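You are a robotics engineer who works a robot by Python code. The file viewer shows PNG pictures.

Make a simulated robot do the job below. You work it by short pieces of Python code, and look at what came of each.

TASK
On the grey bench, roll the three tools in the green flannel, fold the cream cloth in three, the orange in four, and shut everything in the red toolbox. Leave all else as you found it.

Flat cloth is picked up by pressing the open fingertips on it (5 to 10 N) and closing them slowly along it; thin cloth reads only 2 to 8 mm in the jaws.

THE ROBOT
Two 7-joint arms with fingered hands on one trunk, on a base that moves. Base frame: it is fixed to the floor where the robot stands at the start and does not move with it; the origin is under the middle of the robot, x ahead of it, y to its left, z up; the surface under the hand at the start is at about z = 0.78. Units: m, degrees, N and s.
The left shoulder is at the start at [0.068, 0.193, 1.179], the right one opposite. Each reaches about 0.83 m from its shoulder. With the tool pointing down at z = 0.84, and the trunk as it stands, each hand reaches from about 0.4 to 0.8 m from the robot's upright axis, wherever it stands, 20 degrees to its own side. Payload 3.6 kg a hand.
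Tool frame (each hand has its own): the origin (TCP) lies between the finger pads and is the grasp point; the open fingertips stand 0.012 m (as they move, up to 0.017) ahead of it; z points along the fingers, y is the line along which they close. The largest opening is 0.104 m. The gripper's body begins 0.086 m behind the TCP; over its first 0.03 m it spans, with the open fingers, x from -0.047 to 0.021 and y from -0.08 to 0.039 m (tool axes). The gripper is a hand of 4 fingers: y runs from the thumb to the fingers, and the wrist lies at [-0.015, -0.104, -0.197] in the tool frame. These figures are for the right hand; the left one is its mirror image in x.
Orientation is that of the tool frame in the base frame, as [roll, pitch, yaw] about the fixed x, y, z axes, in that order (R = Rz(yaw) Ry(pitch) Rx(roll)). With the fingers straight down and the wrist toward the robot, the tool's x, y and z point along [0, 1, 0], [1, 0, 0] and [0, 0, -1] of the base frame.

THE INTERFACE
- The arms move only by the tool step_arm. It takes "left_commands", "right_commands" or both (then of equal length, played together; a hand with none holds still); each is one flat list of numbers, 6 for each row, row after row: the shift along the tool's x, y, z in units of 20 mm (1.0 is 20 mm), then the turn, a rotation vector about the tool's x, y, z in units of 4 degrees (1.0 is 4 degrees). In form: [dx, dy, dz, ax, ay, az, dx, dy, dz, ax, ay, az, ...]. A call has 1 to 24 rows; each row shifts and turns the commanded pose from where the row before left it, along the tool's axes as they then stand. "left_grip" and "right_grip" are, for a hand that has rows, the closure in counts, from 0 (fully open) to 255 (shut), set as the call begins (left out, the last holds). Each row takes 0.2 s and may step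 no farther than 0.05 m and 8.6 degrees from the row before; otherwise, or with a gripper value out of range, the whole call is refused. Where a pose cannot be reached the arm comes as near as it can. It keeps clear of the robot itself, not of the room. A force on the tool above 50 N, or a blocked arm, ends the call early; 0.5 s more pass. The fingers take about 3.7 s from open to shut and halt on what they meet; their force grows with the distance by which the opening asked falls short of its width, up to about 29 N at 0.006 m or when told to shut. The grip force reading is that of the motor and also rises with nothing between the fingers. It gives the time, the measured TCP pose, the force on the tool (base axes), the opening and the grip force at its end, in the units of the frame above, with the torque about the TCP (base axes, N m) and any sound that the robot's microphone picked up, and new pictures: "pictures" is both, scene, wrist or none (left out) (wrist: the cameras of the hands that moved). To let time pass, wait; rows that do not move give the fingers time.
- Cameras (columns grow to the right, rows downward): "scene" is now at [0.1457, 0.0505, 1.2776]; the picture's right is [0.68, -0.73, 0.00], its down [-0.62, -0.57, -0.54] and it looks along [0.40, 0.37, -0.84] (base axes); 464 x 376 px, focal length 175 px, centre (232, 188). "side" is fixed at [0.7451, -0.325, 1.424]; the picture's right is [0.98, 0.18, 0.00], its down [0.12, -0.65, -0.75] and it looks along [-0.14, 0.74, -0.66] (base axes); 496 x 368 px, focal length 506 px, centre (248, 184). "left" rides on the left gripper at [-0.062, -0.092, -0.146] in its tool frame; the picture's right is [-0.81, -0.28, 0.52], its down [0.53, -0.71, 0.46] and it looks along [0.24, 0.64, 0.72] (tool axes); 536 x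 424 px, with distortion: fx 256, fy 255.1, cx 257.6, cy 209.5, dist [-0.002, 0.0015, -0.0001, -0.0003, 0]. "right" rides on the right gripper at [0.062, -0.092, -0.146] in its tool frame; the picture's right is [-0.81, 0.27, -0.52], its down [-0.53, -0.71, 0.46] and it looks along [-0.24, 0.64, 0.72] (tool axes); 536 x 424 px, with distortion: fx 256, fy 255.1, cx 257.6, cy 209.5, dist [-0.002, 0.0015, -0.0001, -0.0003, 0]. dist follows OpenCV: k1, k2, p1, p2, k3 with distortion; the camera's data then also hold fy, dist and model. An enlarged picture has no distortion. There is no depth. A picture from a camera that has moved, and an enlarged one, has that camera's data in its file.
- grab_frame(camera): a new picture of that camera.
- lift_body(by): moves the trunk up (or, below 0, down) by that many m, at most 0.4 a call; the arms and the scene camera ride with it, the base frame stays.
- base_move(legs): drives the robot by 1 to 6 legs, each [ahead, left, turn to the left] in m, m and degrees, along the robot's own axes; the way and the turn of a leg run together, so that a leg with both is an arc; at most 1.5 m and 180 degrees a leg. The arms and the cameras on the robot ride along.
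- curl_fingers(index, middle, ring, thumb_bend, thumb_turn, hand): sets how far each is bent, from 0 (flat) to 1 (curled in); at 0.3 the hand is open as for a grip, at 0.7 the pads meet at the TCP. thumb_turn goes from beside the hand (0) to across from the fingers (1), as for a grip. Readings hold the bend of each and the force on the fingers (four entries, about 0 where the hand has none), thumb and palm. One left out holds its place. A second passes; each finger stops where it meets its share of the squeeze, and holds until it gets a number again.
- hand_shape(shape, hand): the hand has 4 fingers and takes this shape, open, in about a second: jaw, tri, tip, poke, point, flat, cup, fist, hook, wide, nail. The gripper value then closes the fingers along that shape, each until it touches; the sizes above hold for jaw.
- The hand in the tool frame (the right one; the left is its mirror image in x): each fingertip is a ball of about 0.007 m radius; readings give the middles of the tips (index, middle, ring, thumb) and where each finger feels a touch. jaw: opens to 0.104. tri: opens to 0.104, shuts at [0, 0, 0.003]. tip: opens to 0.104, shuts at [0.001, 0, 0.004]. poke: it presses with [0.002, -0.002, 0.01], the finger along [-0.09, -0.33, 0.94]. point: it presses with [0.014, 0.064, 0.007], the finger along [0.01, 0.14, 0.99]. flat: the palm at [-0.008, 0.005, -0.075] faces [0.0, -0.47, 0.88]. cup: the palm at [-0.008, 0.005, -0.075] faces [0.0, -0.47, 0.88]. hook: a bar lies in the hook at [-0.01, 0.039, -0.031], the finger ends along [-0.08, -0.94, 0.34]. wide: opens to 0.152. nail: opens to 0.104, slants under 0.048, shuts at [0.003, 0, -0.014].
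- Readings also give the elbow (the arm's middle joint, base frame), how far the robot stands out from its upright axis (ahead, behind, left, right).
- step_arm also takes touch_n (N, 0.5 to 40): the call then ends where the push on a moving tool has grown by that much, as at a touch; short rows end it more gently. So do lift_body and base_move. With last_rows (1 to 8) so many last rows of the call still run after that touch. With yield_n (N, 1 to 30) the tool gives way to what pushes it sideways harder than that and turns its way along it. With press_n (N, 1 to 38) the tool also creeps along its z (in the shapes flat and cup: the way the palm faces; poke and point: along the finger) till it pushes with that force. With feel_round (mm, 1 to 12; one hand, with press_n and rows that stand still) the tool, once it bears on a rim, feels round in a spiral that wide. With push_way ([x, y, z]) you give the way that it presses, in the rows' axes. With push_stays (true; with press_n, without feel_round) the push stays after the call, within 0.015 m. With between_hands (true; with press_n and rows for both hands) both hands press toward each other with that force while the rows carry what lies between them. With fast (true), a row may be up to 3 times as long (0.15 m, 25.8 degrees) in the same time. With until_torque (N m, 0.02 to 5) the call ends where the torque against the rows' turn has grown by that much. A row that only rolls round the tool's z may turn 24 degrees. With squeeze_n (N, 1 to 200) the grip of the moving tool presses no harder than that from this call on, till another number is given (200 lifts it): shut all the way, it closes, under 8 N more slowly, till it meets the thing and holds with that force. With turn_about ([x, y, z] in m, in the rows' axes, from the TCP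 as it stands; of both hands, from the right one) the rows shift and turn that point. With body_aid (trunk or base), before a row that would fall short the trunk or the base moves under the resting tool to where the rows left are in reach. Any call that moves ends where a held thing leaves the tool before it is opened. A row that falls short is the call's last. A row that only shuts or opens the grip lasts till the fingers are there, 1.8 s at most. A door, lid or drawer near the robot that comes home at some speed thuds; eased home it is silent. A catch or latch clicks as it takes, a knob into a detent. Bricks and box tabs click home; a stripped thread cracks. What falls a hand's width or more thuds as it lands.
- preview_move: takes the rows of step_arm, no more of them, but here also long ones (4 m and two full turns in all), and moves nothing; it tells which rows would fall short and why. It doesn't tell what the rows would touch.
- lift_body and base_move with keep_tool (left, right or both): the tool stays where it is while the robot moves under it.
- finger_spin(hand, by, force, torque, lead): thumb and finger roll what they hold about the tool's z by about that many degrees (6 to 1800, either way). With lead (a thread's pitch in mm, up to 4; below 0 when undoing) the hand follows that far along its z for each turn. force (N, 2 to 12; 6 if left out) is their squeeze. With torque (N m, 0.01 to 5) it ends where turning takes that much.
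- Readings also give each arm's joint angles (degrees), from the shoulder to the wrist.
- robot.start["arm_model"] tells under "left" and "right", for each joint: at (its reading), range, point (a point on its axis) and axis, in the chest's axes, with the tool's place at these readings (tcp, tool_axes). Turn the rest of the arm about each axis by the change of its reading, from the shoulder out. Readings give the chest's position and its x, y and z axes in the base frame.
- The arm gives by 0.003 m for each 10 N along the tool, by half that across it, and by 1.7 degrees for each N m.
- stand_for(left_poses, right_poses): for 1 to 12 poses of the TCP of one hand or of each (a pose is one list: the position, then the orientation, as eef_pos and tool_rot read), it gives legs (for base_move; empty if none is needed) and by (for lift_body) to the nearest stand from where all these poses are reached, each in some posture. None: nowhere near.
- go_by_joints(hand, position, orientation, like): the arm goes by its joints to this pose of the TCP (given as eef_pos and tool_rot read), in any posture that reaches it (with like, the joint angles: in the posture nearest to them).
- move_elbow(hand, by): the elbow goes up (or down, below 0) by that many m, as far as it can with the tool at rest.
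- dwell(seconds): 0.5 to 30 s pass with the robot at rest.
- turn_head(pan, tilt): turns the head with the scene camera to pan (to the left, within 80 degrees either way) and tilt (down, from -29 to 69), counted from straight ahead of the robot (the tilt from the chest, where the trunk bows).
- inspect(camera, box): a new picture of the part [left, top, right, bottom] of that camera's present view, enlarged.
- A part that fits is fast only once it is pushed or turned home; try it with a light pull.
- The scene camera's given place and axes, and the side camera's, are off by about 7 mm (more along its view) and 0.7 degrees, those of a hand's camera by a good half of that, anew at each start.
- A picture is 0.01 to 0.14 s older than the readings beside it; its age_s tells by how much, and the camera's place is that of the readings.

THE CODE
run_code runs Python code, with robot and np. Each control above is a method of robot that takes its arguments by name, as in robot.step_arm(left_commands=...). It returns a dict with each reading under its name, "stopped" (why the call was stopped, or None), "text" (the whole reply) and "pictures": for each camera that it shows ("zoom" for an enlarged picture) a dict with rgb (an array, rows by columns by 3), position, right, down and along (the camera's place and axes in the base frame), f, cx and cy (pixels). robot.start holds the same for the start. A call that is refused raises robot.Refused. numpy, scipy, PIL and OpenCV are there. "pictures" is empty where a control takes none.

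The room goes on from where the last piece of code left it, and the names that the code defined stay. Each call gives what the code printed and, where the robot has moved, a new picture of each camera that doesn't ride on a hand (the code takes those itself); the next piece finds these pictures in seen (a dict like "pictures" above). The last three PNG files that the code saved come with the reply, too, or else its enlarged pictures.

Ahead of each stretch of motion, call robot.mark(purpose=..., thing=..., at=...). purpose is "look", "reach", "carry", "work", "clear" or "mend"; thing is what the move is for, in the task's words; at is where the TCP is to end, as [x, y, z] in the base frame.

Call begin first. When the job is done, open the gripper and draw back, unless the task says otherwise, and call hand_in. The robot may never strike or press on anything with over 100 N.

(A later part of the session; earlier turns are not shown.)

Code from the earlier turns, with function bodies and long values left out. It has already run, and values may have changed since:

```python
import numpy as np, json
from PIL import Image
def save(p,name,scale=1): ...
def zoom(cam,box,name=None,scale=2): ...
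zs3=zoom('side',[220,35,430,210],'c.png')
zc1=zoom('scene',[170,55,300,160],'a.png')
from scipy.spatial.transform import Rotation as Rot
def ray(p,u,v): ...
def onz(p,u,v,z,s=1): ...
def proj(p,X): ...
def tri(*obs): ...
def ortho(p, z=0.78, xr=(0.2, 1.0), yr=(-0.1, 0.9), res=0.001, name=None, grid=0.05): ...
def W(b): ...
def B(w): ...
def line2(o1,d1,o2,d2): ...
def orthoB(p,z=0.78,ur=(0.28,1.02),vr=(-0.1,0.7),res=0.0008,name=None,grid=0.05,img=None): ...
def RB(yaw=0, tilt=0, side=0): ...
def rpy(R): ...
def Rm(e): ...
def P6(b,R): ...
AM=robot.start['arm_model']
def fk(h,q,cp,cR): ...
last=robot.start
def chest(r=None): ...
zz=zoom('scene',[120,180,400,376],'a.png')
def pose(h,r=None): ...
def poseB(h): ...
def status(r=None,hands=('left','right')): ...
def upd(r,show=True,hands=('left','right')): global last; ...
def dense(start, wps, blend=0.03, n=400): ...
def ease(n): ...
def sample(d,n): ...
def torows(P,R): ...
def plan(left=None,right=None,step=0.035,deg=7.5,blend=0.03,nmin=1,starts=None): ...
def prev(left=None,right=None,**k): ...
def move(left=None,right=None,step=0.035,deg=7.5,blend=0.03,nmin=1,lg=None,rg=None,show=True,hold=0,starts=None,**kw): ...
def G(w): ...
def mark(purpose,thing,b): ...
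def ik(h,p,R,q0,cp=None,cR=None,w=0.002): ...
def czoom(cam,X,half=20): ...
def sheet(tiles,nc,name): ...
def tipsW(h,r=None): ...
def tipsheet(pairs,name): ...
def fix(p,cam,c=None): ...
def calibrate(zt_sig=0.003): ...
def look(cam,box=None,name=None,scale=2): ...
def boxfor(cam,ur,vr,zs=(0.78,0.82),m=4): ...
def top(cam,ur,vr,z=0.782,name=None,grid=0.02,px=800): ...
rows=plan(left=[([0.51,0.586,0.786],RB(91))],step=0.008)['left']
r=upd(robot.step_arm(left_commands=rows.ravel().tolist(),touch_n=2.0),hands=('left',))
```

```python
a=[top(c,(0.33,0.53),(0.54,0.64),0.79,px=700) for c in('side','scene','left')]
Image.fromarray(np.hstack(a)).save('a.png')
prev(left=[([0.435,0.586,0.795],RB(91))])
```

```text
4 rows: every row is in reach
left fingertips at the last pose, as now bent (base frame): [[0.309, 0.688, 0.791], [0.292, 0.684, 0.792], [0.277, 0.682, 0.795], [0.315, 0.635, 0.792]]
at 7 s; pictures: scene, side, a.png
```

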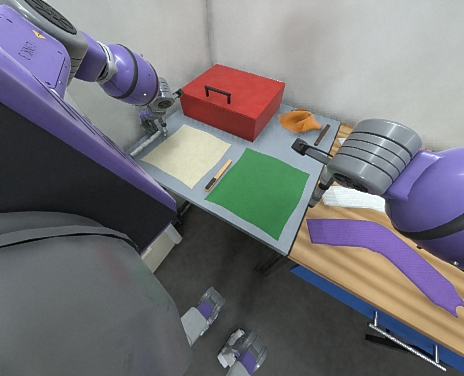

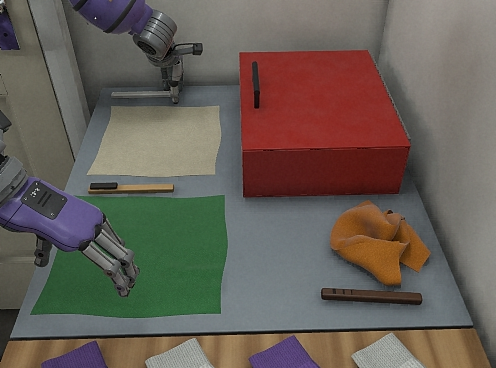

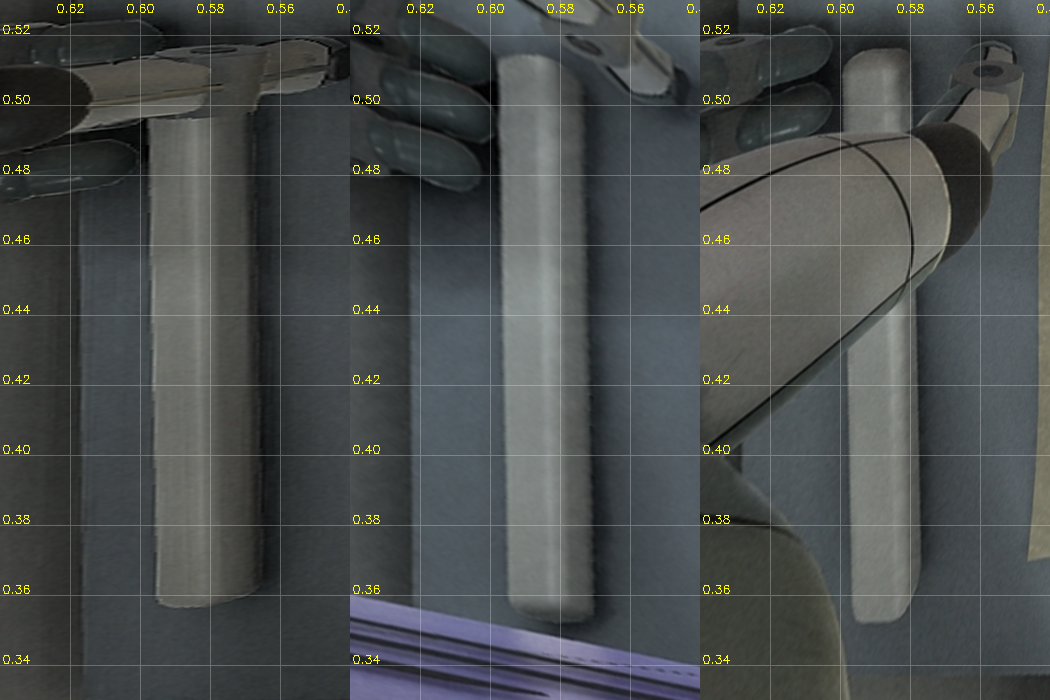

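```python
def still(h,n,grip=None,show=True,**kw):
    hs=('left','right') if h=='both' else (h,)
    a={k+'_commands':[0]*6*n for k in hs}
    if grip is not None: a.update({k+'_grip':int(grip) for k in hs})
    return upd(robot.step_arm(**a,**kw),show,hs)
mark('mend','white tool',[0.435,0.588,0.7925])
move(left=[([0.495,0.587,0.798],RB(91)),([0.45,0.588,0.798],RB(91)),([0.435,0.588,0.7925],RB(91))],step=0.02,blend=0.012)
mark('reach','white tool',[0.435,0.588,0.7925])
r=still('left',1,255,squeeze_n=12)
print(B(tipsW('left')))
look('scene',[110,100,190,180],'a.png');
```

```text
5 rows
t 7.9 stopped: stopped in row 5 (left hand): the arm was blocked; the commanded pose is now the measured one sound: None
  left B [0.4632 0.5871 0.7992] y [-0.01  1.    0.  ] z [-0.01  0.   -1.  ] F [-0.3  0.2  0.1] w 0.0382 gf 0.1 ff [0.1, 0.0, 0.0, 0.0, 0.0, 0.1]
      q [-36.6, 98.2, 21.6, 80.1, 59.9, -60.5, 119.3] elbow [0.227 0.464 1.179]
t 10.1 stopped: None sound: None
  left B [0.464  0.5868 0.8012] y [-0.01  1.    0.  ] z [-0.  0. -1.] F [-0.2  0.5  4.8] w 0.0082 gf 5.1 ff [1.4, 1.4, 0.0, 0.0, 4.1, 0.1]
      q [-36.2, 98.0, 21.7, 80.2, 59.7, -60.9, 119.0] elbow [0.226 0.464 1.179]
[[0.4699 0.5926 0.7975]
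 [0.453  0.5949 0.7969]
 [0.4353 0.5904 0.802 ]
 [0.4647 0.5753 0.7989]]
at 10 s; pictures: scene, side, a.png
```

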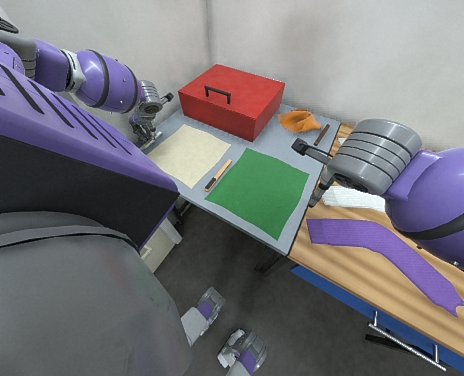

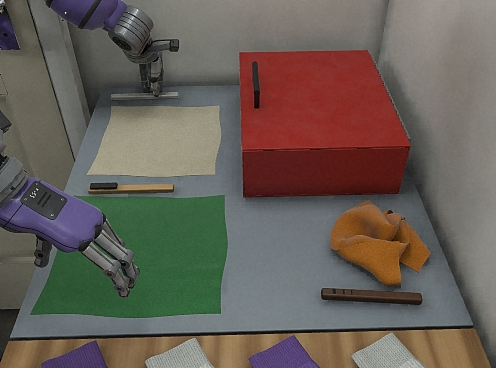

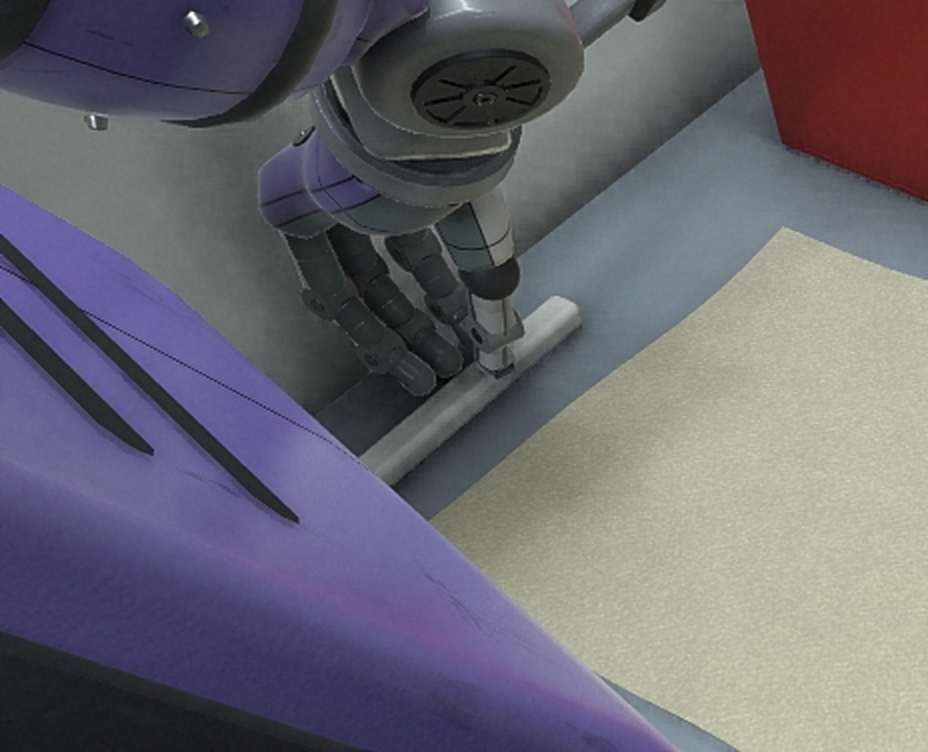

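```python
look('scene',[0,0,232,188],'a.png')
look('side',[0,0,200,148],'b.png')
print(B(fk('left',last['left_joint angles'],*chest())[2]))
print(last['text'])
prev(left=[([0.435,0.588,0.7925],RB(91))])
```

```text
[[0.0916 0.1077 1.179 ]
 [0.1051 0.1743 1.1791]
 [0.135  0.2629 1.1849]
 [0.2258 0.4635 1.1793]
 [0.3016 0.4886 1.1247]
 [0.4507 0.482  0.9979]
 [0.45   0.5152 0.9541]]
t: 10.1
left_eef_pos: [0.3377, 0.6675, 0.8012]
left_tool_rot: [179.9, -0.2, -167.8]
left_contact_force: [-0.3, 0.5, 4.8]
left_mean force: [-0.33, 0.19, 1.18]
left_torque: [-0.06, -0.05, -0.02]
left_width: 0.0082
left_finger_force: 5.1
left_shape: jaw
left_bend: [0.71, 0.7, 0.71, 0.65, 1.0]
left_finger forces: [1.4, 1.4, 0.0, 0.0, 4.1, 0.1]
left_fingertips: [[-0.006, 0.0057, 0.0037], [0.0109, 0.0083, 0.0044], [0.0287, 0.004, -0.0007], [-0.0006, -0.0115, 0.0023]]
left_touch: [[-0.0053, 0.004, 0.0092], [0.011, 0.0043, 0.0092], -, [0.001, -0.0111, 0.009]]
left_joint angles: [-36.2, 98.0, 21.7, 80.2, 59.7, -60.9, 119.0]
left_elbow: [0.129, 0.5, 1.179]
right_eef_pos: [0.4691, 0.0389, 0.9278]
right_tool_rot: [180.0, 0.0, 90.0]
right_contact_force: [0.0, 0.1, -0.1]
right_mean force: [0.05, 0.1, -0.12]
right_torque: [-0.01, -0.01, -0.01]
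right_width: 0.1037
right_finger_force: 0.1
right_shape: jaw
right_bend: [0.3, 0.3, 0.3, 0.3, 0.97]
right_finger forces: [0.0, 0.1, 0.1, 0.0, 0.1, 0.0]
right_fingertips: [[0.006, 0.0582, 0.0027], [-0.0103, 0.0593, 0.0039], [-0.0277, 0.0596, -0.0001], [0.0006, -0.0589, 0.0018]]
right_joint angles: [103.1, 18.5, -86.2, 115.2, -139.6, 97.4, -88.5]
right_elbow: [0.364, -0.264, 1.106]
left joints allow a turn about the tool's z of: [60.0, -50.0]
the left forearm leant on something, up to 6 N
trunk travel left (down, up): [-0.412, 0.124]
robot x, y, heading: [-0.0015, 0.0001, 0.0]
stands out: [0.55, 0.26, 0.72, 0.32]
chest position: [0.0505, -0.0008, 1.1881]
chest axes: [[0.8889, 0.0003, -0.4581], [0.0, 1.0, 0.0007], [0.4581, -0.0006, 0.8889]]
head pan, tilt: [42.9, 57.2]
stops so far: 1
1 rows: every row is in reach
left fingertips at the last pose, as now bent (base frame): [[0.313, 0.67, 0.787], [0.296, 0.668, 0.786], [0.28, 0.661, 0.79], [0.311, 0.652, 0.788]]
at 10 s; pictures: scene, side, a.png, b.png
```

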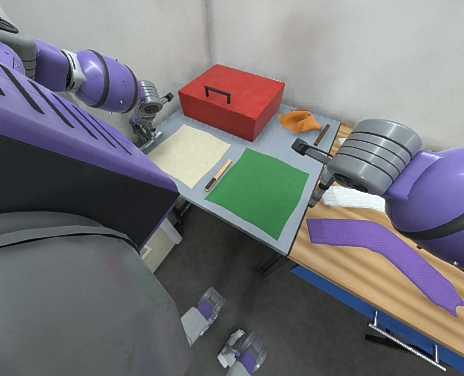

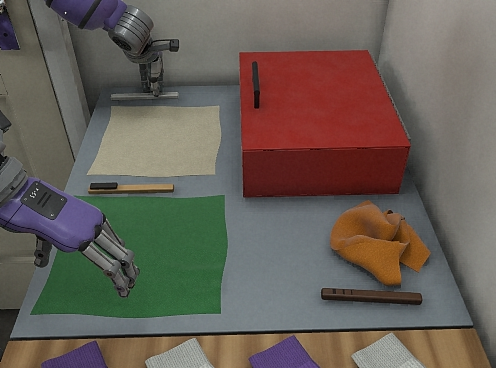

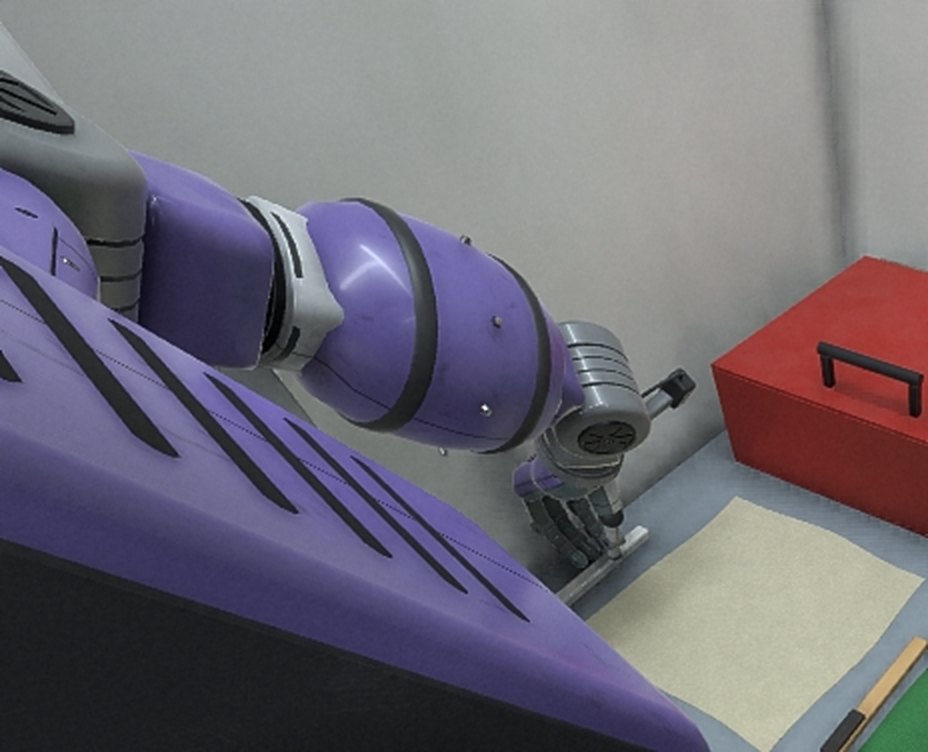

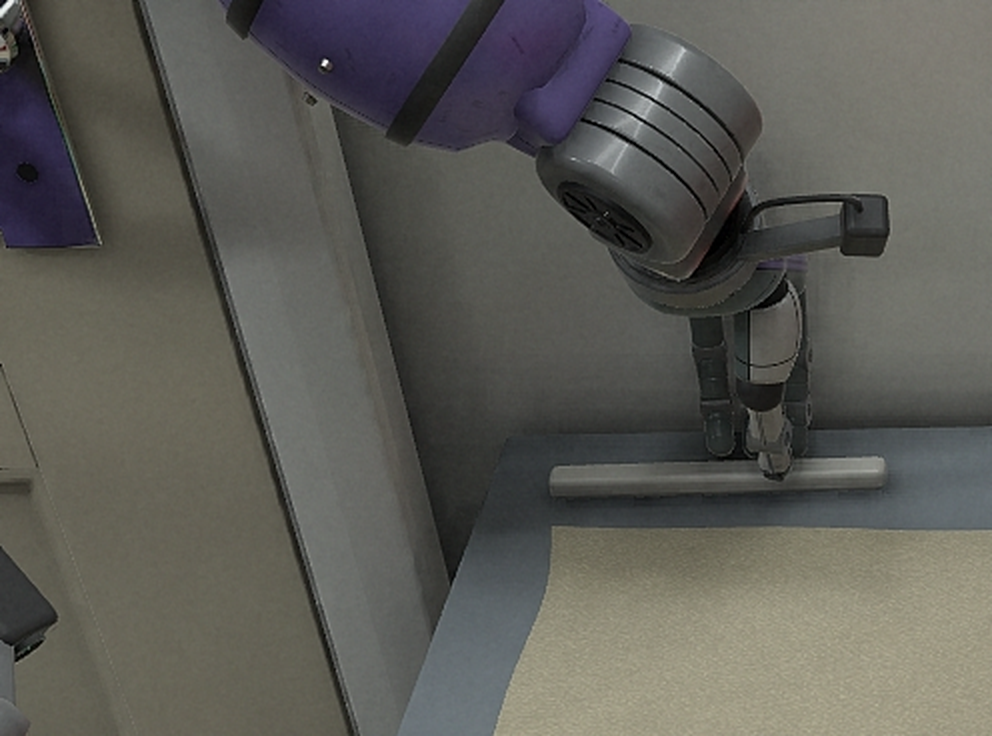

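```python
zf=fix(zz,'scene')
for uv in [(206,297),(190,314),(185,315),(112,405)]: print(uv,B(onz(zf,*uv,0.0,2)))
zd=look('scene',[130,190,200,290],'a.png')
ps=look('side',[0,0,200,148])
for nm,uv in dict(f1=(140,20),f1b=(350,720),f2=(330,110),f2b=(450,590),f3=(265,150),f3b=(430,640)).items():
    o,d=ray(ps,uv[0]/2,uv[1]/2); o=B(o);d=B(d)
    print(nm,[ (o+d*(v-o[1])/d[1]).round(3).tolist() for v in(0.55,0.6,0.65)])
```

```text
(206, 297) [0.2972 0.5282 0.    ]
(190, 314) [0.2502 0.5339 0.    ]
(185, 315) [0.2429 0.5418 0.    ]
(112, 405) [0.0303 0.5483 0.    ]
f1 [[0.238, 0.55, 1.023], [0.217, 0.6, 1.003], [0.196, 0.65, 0.984]]
f1b [[0.24, 0.55, 0.669], [0.219, 0.6, 0.632], [0.198, 0.65, 0.595]]
f2 [[0.306, 0.55, 0.984], [0.288, 0.6, 0.962], [0.271, 0.65, 0.941]]
f2b [[0.306, 0.55, 0.745], [0.288, 0.6, 0.712], [0.27, 0.65, 0.679]]
f3 [[0.274, 0.55, 0.967], [0.255, 0.6, 0.945], [0.236, 0.65, 0.922]]
f3b [[0.29, 0.55, 0.716], [0.271, 0.6, 0.682], [0.253, 0.65, 0.647]]
at 10 s; pictures: a.png
```

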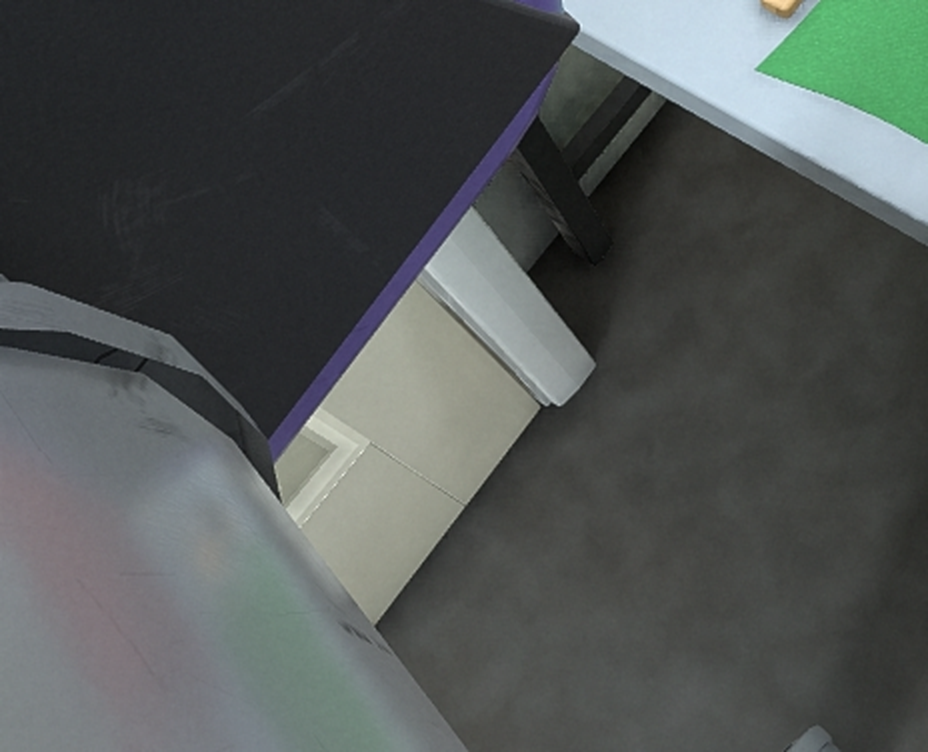

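```python
def jac(h,q,cp,cR):
    m=AM[h]; R=np.eye(3); t=np.zeros(3); pts=[];ax=[]
    for i in range(7):
        p=np.array(m['point'][i]);a=np.array(m['axis'][i]);a=a/np.linalg.norm(a)
        pts.append(R@p+t);ax.append(R@a)
        Ri=Rot.from_rotvec(a*np.radians(q[i]-m['at'][i])).as_matrix()
        t=t+R@(p-Ri@p); R=R@Ri
    tcp=cp+cR@(R@np.array(m['tcp'])+t); Rt=cR@R@np.array(m['tool_axes']).T
    pts=np.array(pts)@cR.T+cp; ax=np.array(ax)@cR.T
    return tcp,Rt,pts,np.vstack([np.cross(ax,tcp-pts).T,ax.T])
def track(h,q,P,R,cp=None,cR=None,wt=np.ones(7)):
    if cp is None: cp,cR=chest()
    q=np.array(q,float);out=[]
    for p,Rr in zip(P,R):
        for it in range(3):
            a,Ra,pts,J=jac(h,q,cp,cR); e=np.r_[p-a,Rot.from_matrix(Rr@Ra.T).as_rotvec()]
            Jw=J*wt; q=q+np.degrees(wt*(Jw.T@np.linalg.solve(Jw@Jw.T+1e-6*np.eye(6),e)))
        out.append(q.copy())
    return np.array(out)
P,R=sample(dense(pose('left',robot.start),[([0.50,0.545,0.885],RB(80)),([0.51,0.585,0.83],RB(91))]),60)
Q=track('left',robot.start['left_joint angles'],P,R); print(Q[-1])
q3=[-39.5,105.9,25.1,72.2,69.3,-60.5,114.1]
P,R=sample(dense((W([0.51,0.585,0.83]),RB(91)),[([0.5105,0.5856,0.7931],RB(91))]),10); Q=track('left',q3,P,R); print(Q[-1],'actual [-50.0, 110.6, 25.8, 67.5, 72.9, -53.4, 117.5]')
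P,R=sample(dense((W([0.5105,0.5856,0.7931]),RB(91)),[([0.4632,0.5871,0.7992],RB(91))]),10); Q=track('left',[-50.0, 110.6, 25.8, 67.5, 72.9, -53.4, 117.5],P,R); print(Q[-1],'actual [-36.6, 98.2, 21.6, 80.1, 59.9, -60.5, 119.3]')
pd=look('side',[0,0,80,60],'a.png')
for uv in [(5,5),(240,600),(20,600)]:
    o,d=ray(pd,uv[0]/2,uv[1]/2); o=B(o);d=B(d); print(uv,(o+d*(0.545-o[1])/d[1]).round(3))
```

```text
[-40.9083 105.2401  27.3761  72.077   68.3091 -61.1625 113.7054]
[-50.251  110.5511  26.0516  67.139   73.3178 -53.2647 117.0037] actual [-50.0, 110.6, 25.8, 67.5, 72.9, -53.4, 117.5]
[-36.8999  98.0133  22.1203  80.064   59.788  -60.5101 119.4422] actual [-36.6, 98.2, 21.6, 80.1, 59.9, -60.5, 119.3]
(5, 5) [0.188 0.545 1.033]
(240, 600) [0.194 0.545 0.928]
(20, 600) [0.156 0.545 0.929]
at 10 s; pictures: a.png
```

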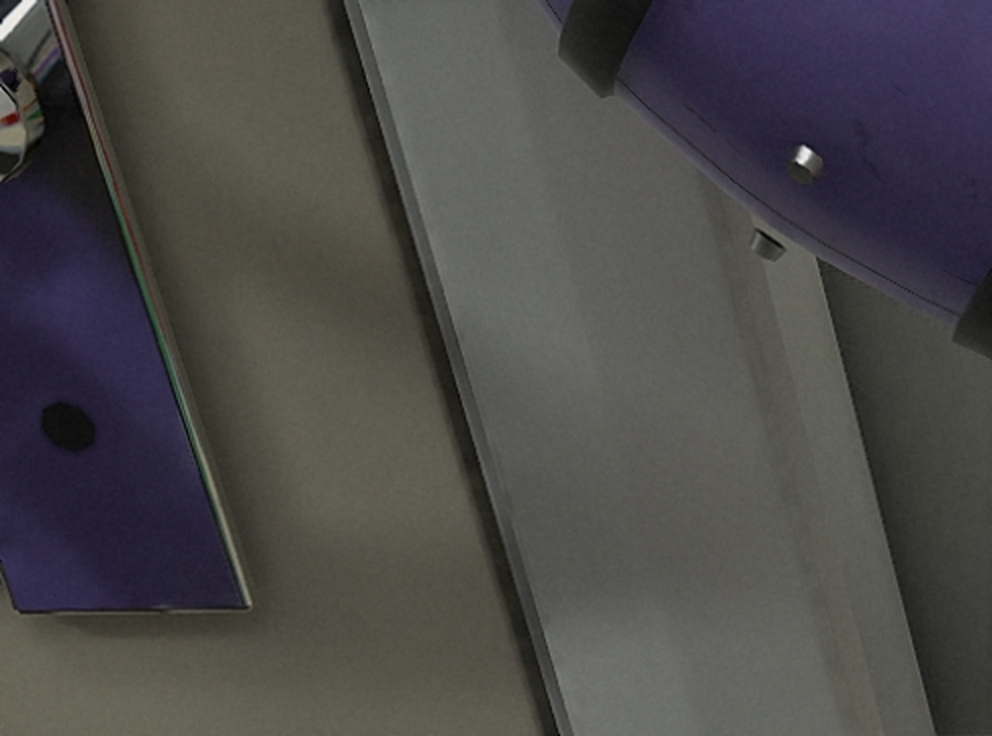

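```python
OBST={'door':([-1,0.54,0],[0.245,0.7,2]),'frame':([0.24,0.528,0],[0.305,0.7,2]),'lever':([0.03,0.48,0.97],[0.2,0.6,1.04]),
 'wallL':([-1,0.648,0],[1.2,0.9,2]),'wallB':([0.998,-2,0],[1.2,0.9,2]),'box':([0.663,0.226,0.7],[0.956,0.59,0.895]),'table':([0.325,-2,0.7],[1.0,0.65,0.78])}
def spheres(h,q,cp,cR):
    tcp,Rt,pts,J=jac(h,q,cp,cR); S=[]
    for f in np.linspace(0.3,1,5): S.append(('upper',pts[1]+f*(pts[3]-pts[1]),0.052))
    for f in (0.5,): S.append(('elbow',pts[3]+f*(pts[4]-pts[3]),0.048))
    for f in np.linspace(0,1,5): S.append(('fore',pts[4]+f*(pts[5]-pts[4]),0.047))
    sx=1 if h=='right' else -1
    for nm,c,r in [('hand',[-0.013,-0.06,-0.14],0.042),('hand',[-0.013,-0.02,-0.10],0.036),('thumbbase',[0,-0.05,-0.085],0.026),('knuck',[-0.028,0.02,-0.07],0.018),('knuck',[0.003,0.02,-0.07],0.018),('cam',[0.064,-0.097,-0.152],0.024)]:
        S.append((nm,tcp+Rt@(np.array(c)*[sx,1,1]),r))
    return S
def clear(h,q,cp,cR):
    out={}
    for nm,c,r in spheres(h,q,cp,cR):
        c=B(c)
        for o,(lo,hi) in OBST.items():
            d=np.linalg.norm(np.maximum(0,np.maximum(np.array(lo)-c,c-np.array(hi))))-r
            if d<out.get(o,(9,))[0]: out[o]=(round(float(d),3),nm)
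    return out
def check(left=None,right=None,blend=0.03,q0=None,ch=None,starts=None,n=30,lim=0.06):
    cp,cR=ch or chest(); res={}
    for h,w in(('left',left),('right',right)):
        if w is None: continue
        q=(q0 or {}).get(h,last[h+'_joint angles'])
        st=fk(h,q,cp,cR)[:2]
        P,R=sample(dense(st,w,blend),n); Q=track(h,q,P,R,cp,cR); best={}
        for i,qq in enumerate(Q):
            for o,v in clear(h,qq,cp,cR).items():
                if v[0]<best.get(o,(9,))[0]: best[o]=(*v,i)
        rg=np.array(AM[h]['range']); mg=np.minimum(Q-rg[:,0],rg[:,1]-Q).min(0)
        print(h,'end q',Q[-1].round(0),'elbow',B(fk(h,Q[-1],cp,cR)[2][3]).round(3),'margins',mg.round(0),{o:v for o,v in best.items() if v[0]<lim}); res[h]=Q[-1]
    return res
print(clear('left',last['left_joint angles'],*chest()))
qq=check(left=[([0.485,0.587,0.802],RB(91)),([0.485,0.587,0.7925],RB(91))])
print(clear('left',qq['left'],*chest()))
check(left=[([0.495,0.57,0.83],RB(91)),([0.52,0.40,0.87],RB(70)),([0.46,0.2,0.85],RB(15)),([0.424,0.058,0.83],RB(0)),([0.424,0.058,0.797],RB(0))],q0=qq);
```

```text
{'door': (0.019, 'elbow'), 'frame': (-0.008, 'fore'), 'lever': (0.081, 'elbow'), 'wallL': (0.023, 'knuck'), 'wallB': (0.445, 'cam'), 'box': (0.121, 'cam'), 'table': (0.073, 'knuck')}
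left end q [-44. 105.  23.  74.  67. -55. 120.] elbow [0.259 0.447 1.183] margins [ 22.  42. 124.  64.  97.  54.  52.] {'door': (0.019, 'elbow', 0), 'frame': (-0.008, 'fore', 0), 'wallL': (0.023, 'knuck', 0)}
{'door': (0.042, 'upper'), 'frame': (0.011, 'fore'), 'lever': (0.103, 'elbow'), 'wallL': (0.023, 'knuck'), 'wallB': (0.423, 'cam'), 'box': (0.099, 'cam'), 'table': (0.065, 'knuck')}
left end q [-57. 146.  38. 131.  24. -75. 134.] elbow [0.402 0.275 1.185] margins [  9.   1. 108.   7.  97.  40.  38.] {'door': (0.031, 'upper', 5), 'frame': (0.008, 'fore', 3), 'wallL': (0.023, 'knuck', 0)}
at 10 s; pictures: none, as the robot has not moved
```

```python
def status(r=None,hands=('left','right')):
    r=r or last
    extra=[l for l in r['text'].split('\n') if ':' not in l or l.startswith('sound') or 'hear' in l]
    print('t',r.get('t'),'stopped:',r.get('stopped'),extra if extra else '')
    for h in hands:
        p,R=pose(h,r)
        print(' ',h,'B',B(p),'y',B(R[:,1]).round(2),'z',B(R[:,2]).round(2),'F',B(r[h+'_contact_force']).round(1),'w',r[h+'_width'],'gf',r[h+'_finger_force'],'ff',r.get(h+'_finger forces'))
        print('      q',r[h+'_joint angles'],'elbow',B(r[h+'_elbow']).round(3))
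def ok(r): assert not r['stopped'],r['stopped']; return r
mark('mend','white tool',[0.485,0.5875,0.7925])
ok(move(left=[([0.474,0.5875,0.807],RB(91)),([0.485,0.5875,0.806],RB(91))],step=0.006,lg=G(0.036),blend=0.008))
ok(move(left=[([0.485,0.5875,0.7925],RB(91))],step=0.006))
look('scene',[110,100,190,180],'a.png');
```

```text
5 rows
t 11.4 stopped: None ['the left forearm leant on something, up to 6 N']
  left B [0.4841 0.5878 0.8039] y [-0.01  1.    0.  ] z [-0.  0. -1.] F [-0.3  0.3  0. ] w 0.0355 gf 0.1 ff [0.1, 0.1, 0.0, 0.0, 0.1, 0.0]
      q [-40.4, 103.3, 22.6, 75.5, 65.4, -58.0, 118.2] elbow [0.25  0.453 1.186]
2 rows
t 12.4 stopped: None 
  left B [0.4854 0.5874 0.7928] y [-0.02  1.   -0.01] z [ 0.   -0.01 -1.  ] F [-0.7  0.2  2.4] w 0.0355 gf 0.0 ff [2.0, 0.2, 0.0, 0.0, 0.1, 0.0]
      q [-44.2, 105.3, 23.0, 73.6, 67.6, -55.2, 119.6] elbow [0.26  0.448 1.183]
at 12 s; pictures: scene, side, a.png
```

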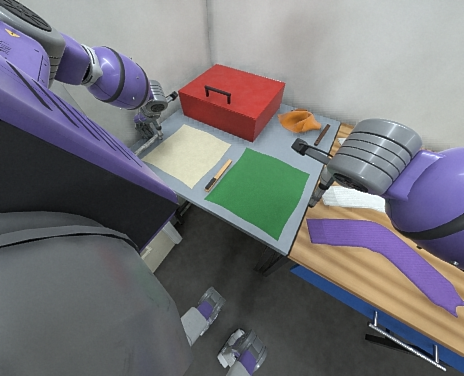

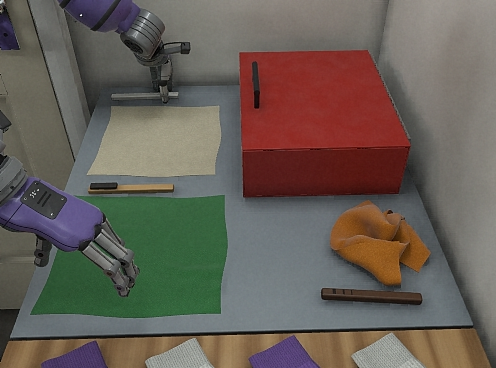

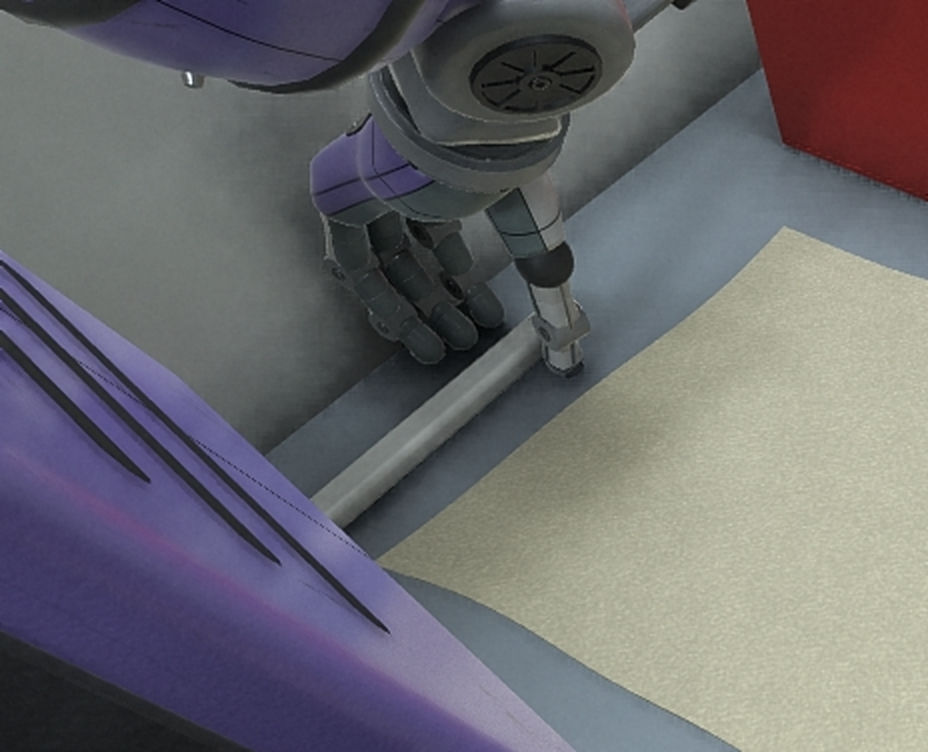

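```python
r=still('left',1,255,squeeze_n=18)
print(r.get('left_touch'),r['left_fingertips'])
look('scene',[110,100,190,180],'a.png');
# postures for the set-down pose
def swivels(h,p,R,q,cp=None,cR=None,n=40,stepd=6):
    if cp is None: cp,cR=chest()
    q,e=ik(h,p,R,np.array(q,float),cp,cR); out=[]
    rg=np.array(AM[h]['range'])
    for sgn in(1,-1):
        qq=q.copy(); prevn=None; L=[]
        for i in range(n):
            J=jac(h,qq,cp,cR)[3]; nv=np.linalg.svd(J)[2][-1]
            if prevn is None: nv=nv*sgn
            elif nv@prevn<0: nv=-nv
            prevn=nv; qq=track(h,qq+nv*stepd,[p],[R],cp,cR)[0]
            if (qq<rg[:,0]).any() or (qq>rg[:,1]).any(): break
            L.append(qq.copy())
        out= (L[::-1]+[q]) if sgn==1 else out+L
    return np.array(out)
for q in swivels('left',W([0.424,0.058,0.83]),RB(0),[20,40,30,120,30,-70,10],stepd=14):
    print(q.round(0),B(fk('left',q,*chest())[2][3]).round(3))
```

```text
t 14.1 stopped: None 
  left B [0.486  0.587  0.7928] y [-0.02  1.   -0.01] z [ 0.   -0.01 -1.  ] F [ 1.  -0.1  2.5] w 0.0101 gf 18.5 ff [14.0, 3.2, 2.4, 0.0, 16.8, 0.0]
      q [-44.2, 105.3, 23.0, 73.6, 67.5, -55.2, 119.6] elbow [0.259 0.447 1.183]
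[[-0.0066, 0.0083, 0.0059], [0.0116, 0.0048, 0.0024], [0.0269, 0.003, 0.0004], [-0.0005, -0.0104, 0.0023]] [[-0.0044, 0.012, 0.0039], [0.0115, 0.0103, 0.0026], [0.0284, 0.0078, 0.0], [-0.0007, -0.0141, 0.0034]]
[ 131.   32. -144.  136.   29.  -73.  136.] [0.4   0.27  1.223]
[ 125.   38. -137.  136.   28.  -77.  128.] [0.393 0.297 1.195]
[ 119.   43. -129.  136.   27.  -81.  121.] [0.383 0.318 1.167]
[ 111.   47. -120.  136.   26.  -84.  115.] [0.372 0.335 1.14 ]
[ 103.   49. -111.  136.   24.  -86.  109.] [0.359 0.346 1.114]
[  95.   51. -102.  136.   22.  -89.  104.] [0.346 0.354 1.09 ]
[ 86.  52. -93. 136.  21. -91.  99.] [0.332 0.36  1.066]
[ 78.  51. -83. 136.  19. -93.  93.] [0.317 0.362 1.043]
[ 69.  50. -74. 136.  16. -94.  88.] [0.3   0.362 1.02 ]
[ 61.  48. -65. 136.  14. -96.  82.] [0.283 0.359 0.997]
[ 53.  45. -56. 136.  11. -97.  76.] [0.263 0.352 0.974]
[ 46.  41. -48. 136.   8. -99.  69.] [0.241 0.341 0.95 ]
[ 40.  36. -41. 136.   4. -99.  61.] [0.217 0.325 0.927]
[  35.   30.  -34.  136.    0. -100.   53.] [0.192 0.303 0.907]
[ 30.  23. -28. 136.  -4. -99.  44.] [0.167 0.276 0.889]
[ 26.  16. -22. 136.  -8. -99.  35.] [0.142 0.244 0.876]
[ 23.   8. -17. 136. -12. -97.  26.] [0.119 0.207 0.868]
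[ 21.  -0. -13. 136. -16. -95.  18.] [0.099 0.168 0.866]
[ 20.  -9.  -9. 136. -19. -92.   9.] [0.082 0.126 0.87 ]
[ 18. -18.  -4. 136. -22. -89.  -0.] [0.07  0.083 0.882]
at 14 s; pictures: scene, side, a.png
```

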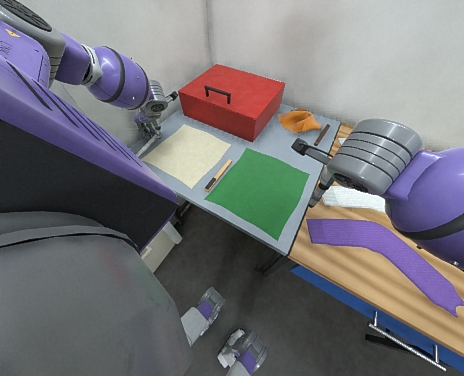

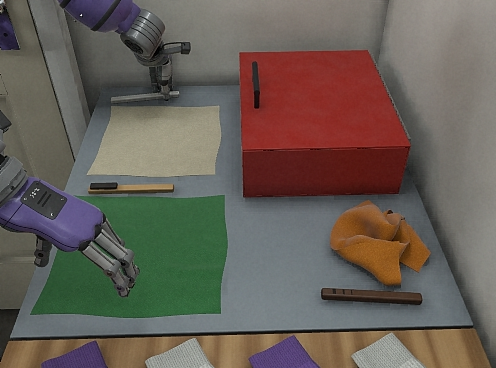

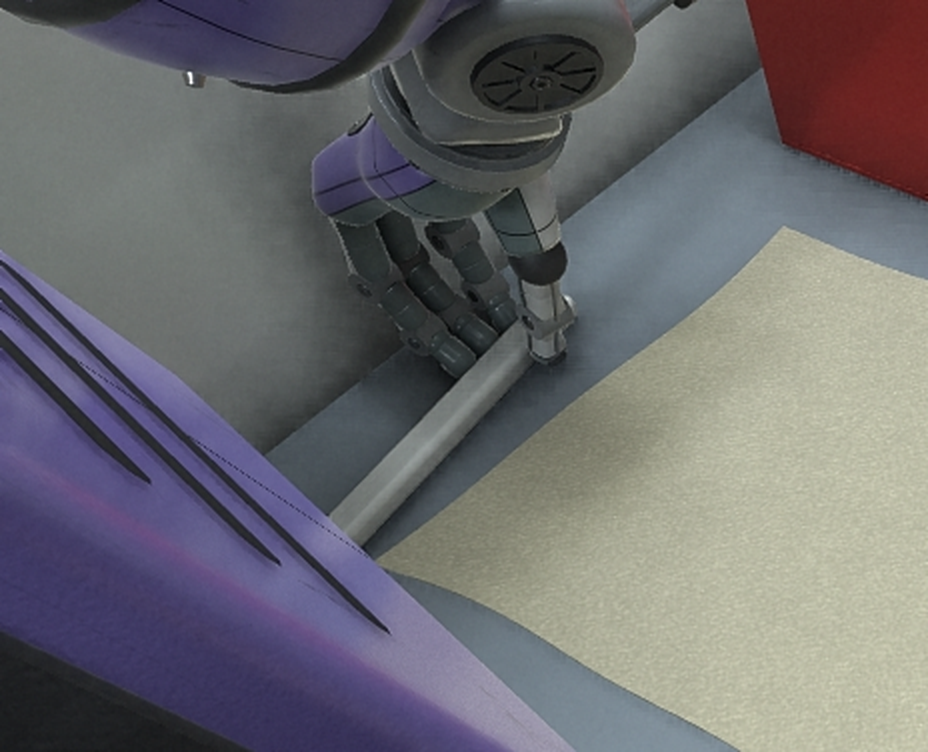

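```python
def checkj(h,qa,qb,ch=None,n=20):
    cp,cR=ch or chest(); best={}; T=[]
    for i,f in enumerate(np.linspace(0,1,n)):
        q=np.array(qa)*(1-f)+np.array(qb)*f
        for o,v in clear(h,q,cp,cR).items():
            if v[0]<best.get(o,(9,))[0]: best[o]=(*v,i)
        p,R,pts=fk(h,q,cp,cR); T.append(np.r_[B(p),B(R[:,2]),B(pts[3])])
    print({o:v for o,v in best.items() if v[0]<0.07}); print(np.array(T)[::3].round(2))
qq=check(left=[([0.49,0.58,0.825],RB(91)),([0.52,0.44,0.87],RB(85))],right=[([0.44,-0.22,0.93],RB(0))])
qb,e=ik('left',W([0.43,0.06,0.86]),RB(-7),np.array([46,41,-48,136,8,-99,69.]));print(qb,e)
checkj('left',qq['left'],qb)
```

```text
left end q [-30. 109.  26.  98.  64. -78. 129.] elbow [0.272 0.437 1.22 ] margins [ 22.  38. 121.  46.  96.  37.  43.] {'door': (0.031, 'upper', 8), 'frame': (0.004, 'fore', 6), 'wallL': (0.022, 'knuck', 0)}
right end q [ 103.   55.  -85.  129. -134.   74. -113.] elbow [ 0.174 -0.476  1.131] margins [67. 42. 61. 15. 24. 18. 59.] {}
[ 49.63    44.3064 -44.8347 138.3731  16.284  -97.0667  62.8022] 7.818998860535794e-07
{'door': (0.011, 'upper', 7), 'frame': (0.013, 'upper', 4), 'lever': (-0.022, 'upper', 12), 'table': (0.046, 'knuck', 12)}
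[[ 0.52  0.44  0.87 -0.   -0.   -1.    0.27  0.44  1.22]
 [ 0.47  0.46  0.86 -0.11  0.02 -0.99  0.22  0.46  1.2 ]
 [ 0.43  0.45  0.83 -0.2   0.   -0.98  0.19  0.48  1.16]
 [ 0.41  0.39  0.8  -0.27 -0.02 -0.96  0.17  0.47  1.11]
 [ 0.41  0.3   0.78 -0.28 -0.03 -0.96  0.17  0.45  1.05]
 [ 0.42  0.2   0.8  -0.21 -0.01 -0.98  0.2   0.42  1.  ]
 [ 0.43  0.09  0.84 -0.07  0.   -1.    0.24  0.37  0.97]]
at 14 s; pictures: none, as the robot has not moved
```

```python
def scorej(h,qa,qb,ch=None,n=12):
    cp,cR=ch or chest(); m=9;zm=9
    for f in np.linspace(0,1,n):
        q=np.array(qa)*(1-f)+np.array(qb)*f
        m=min(m,min(v[0] for v in clear(h,q,cp,cR).values())); zm=min(zm,fk(h,q,cp,cR)[0][2])
    return round(m,3),round(zm,3)
cp,cR=chest()
for wp,yw in [([0.55,0.30,0.90],70),([0.55,0.22,0.90],60),([0.58,0.22,0.92],45),([0.55,0.2,0.92],30),([0.6,0.3,0.93],60)]:
    P,R=sample(dense(pose('left'),[([0.50,0.575,0.83],RB(91)),([0.54,0.45,0.88],RB(85)),(wp,RB(yw))]),25); Q=track('left',last['left_joint angles'],P,R)
    for like in ([46,41,-48,136,8,-99,69.],[78,51,-83,136,19,-93,93.]):
        qb,e=ik('left',W([0.44,0.06,0.86]),RB(-7),np.array(like))
        print(wp,yw,Q[-1].round(0),qb.round(0),scorej('left',Q[-1],qb))
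```

```text
[0.55, 0.3, 0.9] 70 [-32. 125.  33. 107.  68. -79. 135.] [ 51.  44. -44. 137.  17. -96.  62.] (-0.017, np.float64(0.807))
[0.55, 0.3, 0.9] 70 [-32. 125.  33. 107.  68. -79. 135.] [ 82.  55. -80. 137.  26. -87.  85.] (0.01, np.float64(0.815))
[0.55, 0.22, 0.9] 60 [-36. 135.  37. 111.  68. -79. 138.] [ 51.  44. -44. 137.  17. -96.  62.] (-0.019, np.float64(0.817))
[0.55, 0.22, 0.9] 60 [-36. 135.  37. 111.  68. -79. 138.] [ 82.  55. -80. 137.  26. -87.  85.] (0.012, np.float64(0.824))
[0.58, 0.22, 0.92] 45 [-32. 132.  36. 109.  64. -71. 122.] [ 51.  44. -44. 137.  17. -96.  62.] (-0.018, np.float64(0.819))
[0.58, 0.22, 0.92] 45 [-32. 132.  36. 109.  64. -71. 122.] [ 82.  55. -80. 137.  26. -87.  85.] (0.013, np.float64(0.826))
[0.55, 0.2, 0.92] 30 [-28. 128.  34. 120.  55. -68. 116.] [ 51.  44. -44. 137.  17. -96.  62.] (-0.017, np.float64(0.829))
[0.55, 0.2, 0.92] 30 [-28. 128.  34. 120.  55. -68. 116.] [ 82.  55. -80. 137.  26. -87.  85.] (0.013, np.float64(0.835))
[0.6, 0.3, 0.93] 60 [-31. 127.  34.  99.  69. -74. 119.] [ 51.  44. -44. 137.  17. -96.  62.] (-0.017, np.float64(0.806))
[0.6, 0.3, 0.93] 60 [-31. 127.  34.  99.  69. -74. 119.] [ 82.  55. -80. 137.  26. -87.  85.] (0.012, np.float64(0.816))
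at 14 s; pictures: none, as the robot has not moved
```

```python
for mid in ([([0.54,0.44,0.87],RB(75)),([0.50,0.22,0.87],RB(15))],[([0.54,0.44,0.88],RB(50)),([0.50,0.28,0.88],RB(5))],[([0.56,0.42,0.88],RB(30)),([0.52,0.30,0.88],RB(-7))]):
    L=[([0.50,0.575,0.83],RB(91))]+mid+[([0.43,0.06,0.83],RB(-7)),([0.424,0.06,0.797],RB(-7))]
    check(left=L)
    prev(left=L,right=[([0.46,-0.2,0.93],RB(0))])
```

```text
left end q [-56. 143.  37. 132.  19. -70. 128.] elbow [0.396 0.291 1.186] margins [ 10.   4. 110.   9.  96.  43.  44.] {'door': (0.036, 'upper', 4), 'frame': (0.01, 'fore', 1), 'wallL': (0.022, 'knuck', 0)}
23 rows: every row is in reach
left fingertips at the last pose, as now bent (base frame): [[0.414, 0.139, 0.791], [0.41, 0.156, 0.792], [0.407, 0.172, 0.795], [0.387, 0.141, 0.792]]
right fingertips at the last pose, as now bent (base frame): [[0.546, -0.087, 0.927], [0.551, -0.103, 0.926], [0.554, -0.12, 0.93], [0.433, -0.116, 0.928]]
left end q [-58. 141.  40. 132.  19. -71. 125.] elbow [0.392 0.302 1.176] margins [  8.   6. 107.   8.  96.  44.  47.] {'door': (0.011, 'upper', 15), 'frame': (0.009, 'fore', 4), 'wallL': (0.022, 'knuck', 0)}
24 rows: every row is in reach
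left fingertips at the last pose, as now bent (base frame): [[0.413, 0.139, 0.791], [0.41, 0.156, 0.792], [0.407, 0.172, 0.795], [0.387, 0.141, 0.792]]
right fingertips at the last pose, as now bent (base frame): [[0.546, -0.087, 0.927], [0.55, -0.103, 0.926], [0.554, -0.12, 0.93], [0.432, -0.116, 0.928]]
left end q [-60. 140.  42. 132.  19. -72. 123.] elbow [0.389 0.307 1.17 ] margins [  6.   7. 105.   8.  96.  43.  49.] {'door': (0.01, 'upper', 17), 'frame': (0.008, 'fore', 4), 'wallL': (0.022, 'knuck', 0)}
27 rows: every row is in reach
left fingertips at the last pose, as now bent (base frame): [[0.414, 0.14, 0.791], [0.41, 0.156, 0.792], [0.407, 0.172, 0.795], [0.387, 0.142, 0.792]]
right fingertips at the last pose, as now bent (base frame): [[0.546, -0.087, 0.927], [0.55, -0.103, 0.926], [0.554, -0.12, 0.93], [0.432, -0.116, 0.928]]
at 14 s; pictures: scene, side
```

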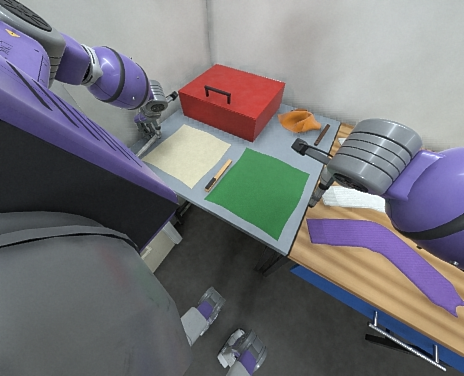

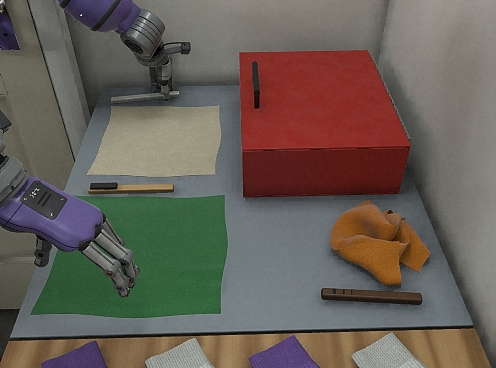

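```python
mark('carry','white tool',[0.424,0.06,0.797])
r=move(left=[([0.497,0.578,0.83],RB(91)),([0.54,0.44,0.87],RB(75)),([0.50,0.22,0.87],RB(15)),([0.43,0.06,0.825],RB(-7))],right=[([0.46,-0.2,0.93],RB(0))])
a=[top(c,(0.34,0.52),(-0.04,0.26),0.832,px=900) for c in('side','scene')]
Image.fromarray(np.vstack(a)).save('a.png')
look('left',None,'b.png');
```

```text
22 rows
t 19.0 stopped: None 
  left B [0.4281 0.0603 0.8234] y [ 0.99 -0.12 -0.  ] z [-0.  0. -1.] F [-0.2  0.1 -0.3] w 0.0097 gf 17.7 ff [10.7, 3.9, 3.1, 0.0, 17.7, 0.0]
      q [-52.3, 140.6, 39.1, 134.8, 23.4, -70.0, 124.0] elbow [0.39  0.305 1.202]
  right B [ 0.4605 -0.1986  0.9294] y [1. 0. 0.] z [ 0. -0. -1.] F [-0.1  0.   0. ] w 0.1037 gf 0.0 ff [0.0, 0.0, 0.0, 0.0, 0.1, 0.0]
      q [103.4, 49.0, -84.6, 124.6, -134.4, 75.3, -112.3] elbow [ 0.202 -0.458  1.127]
at 19 s; pictures: scene, side, a.png, b.png
```

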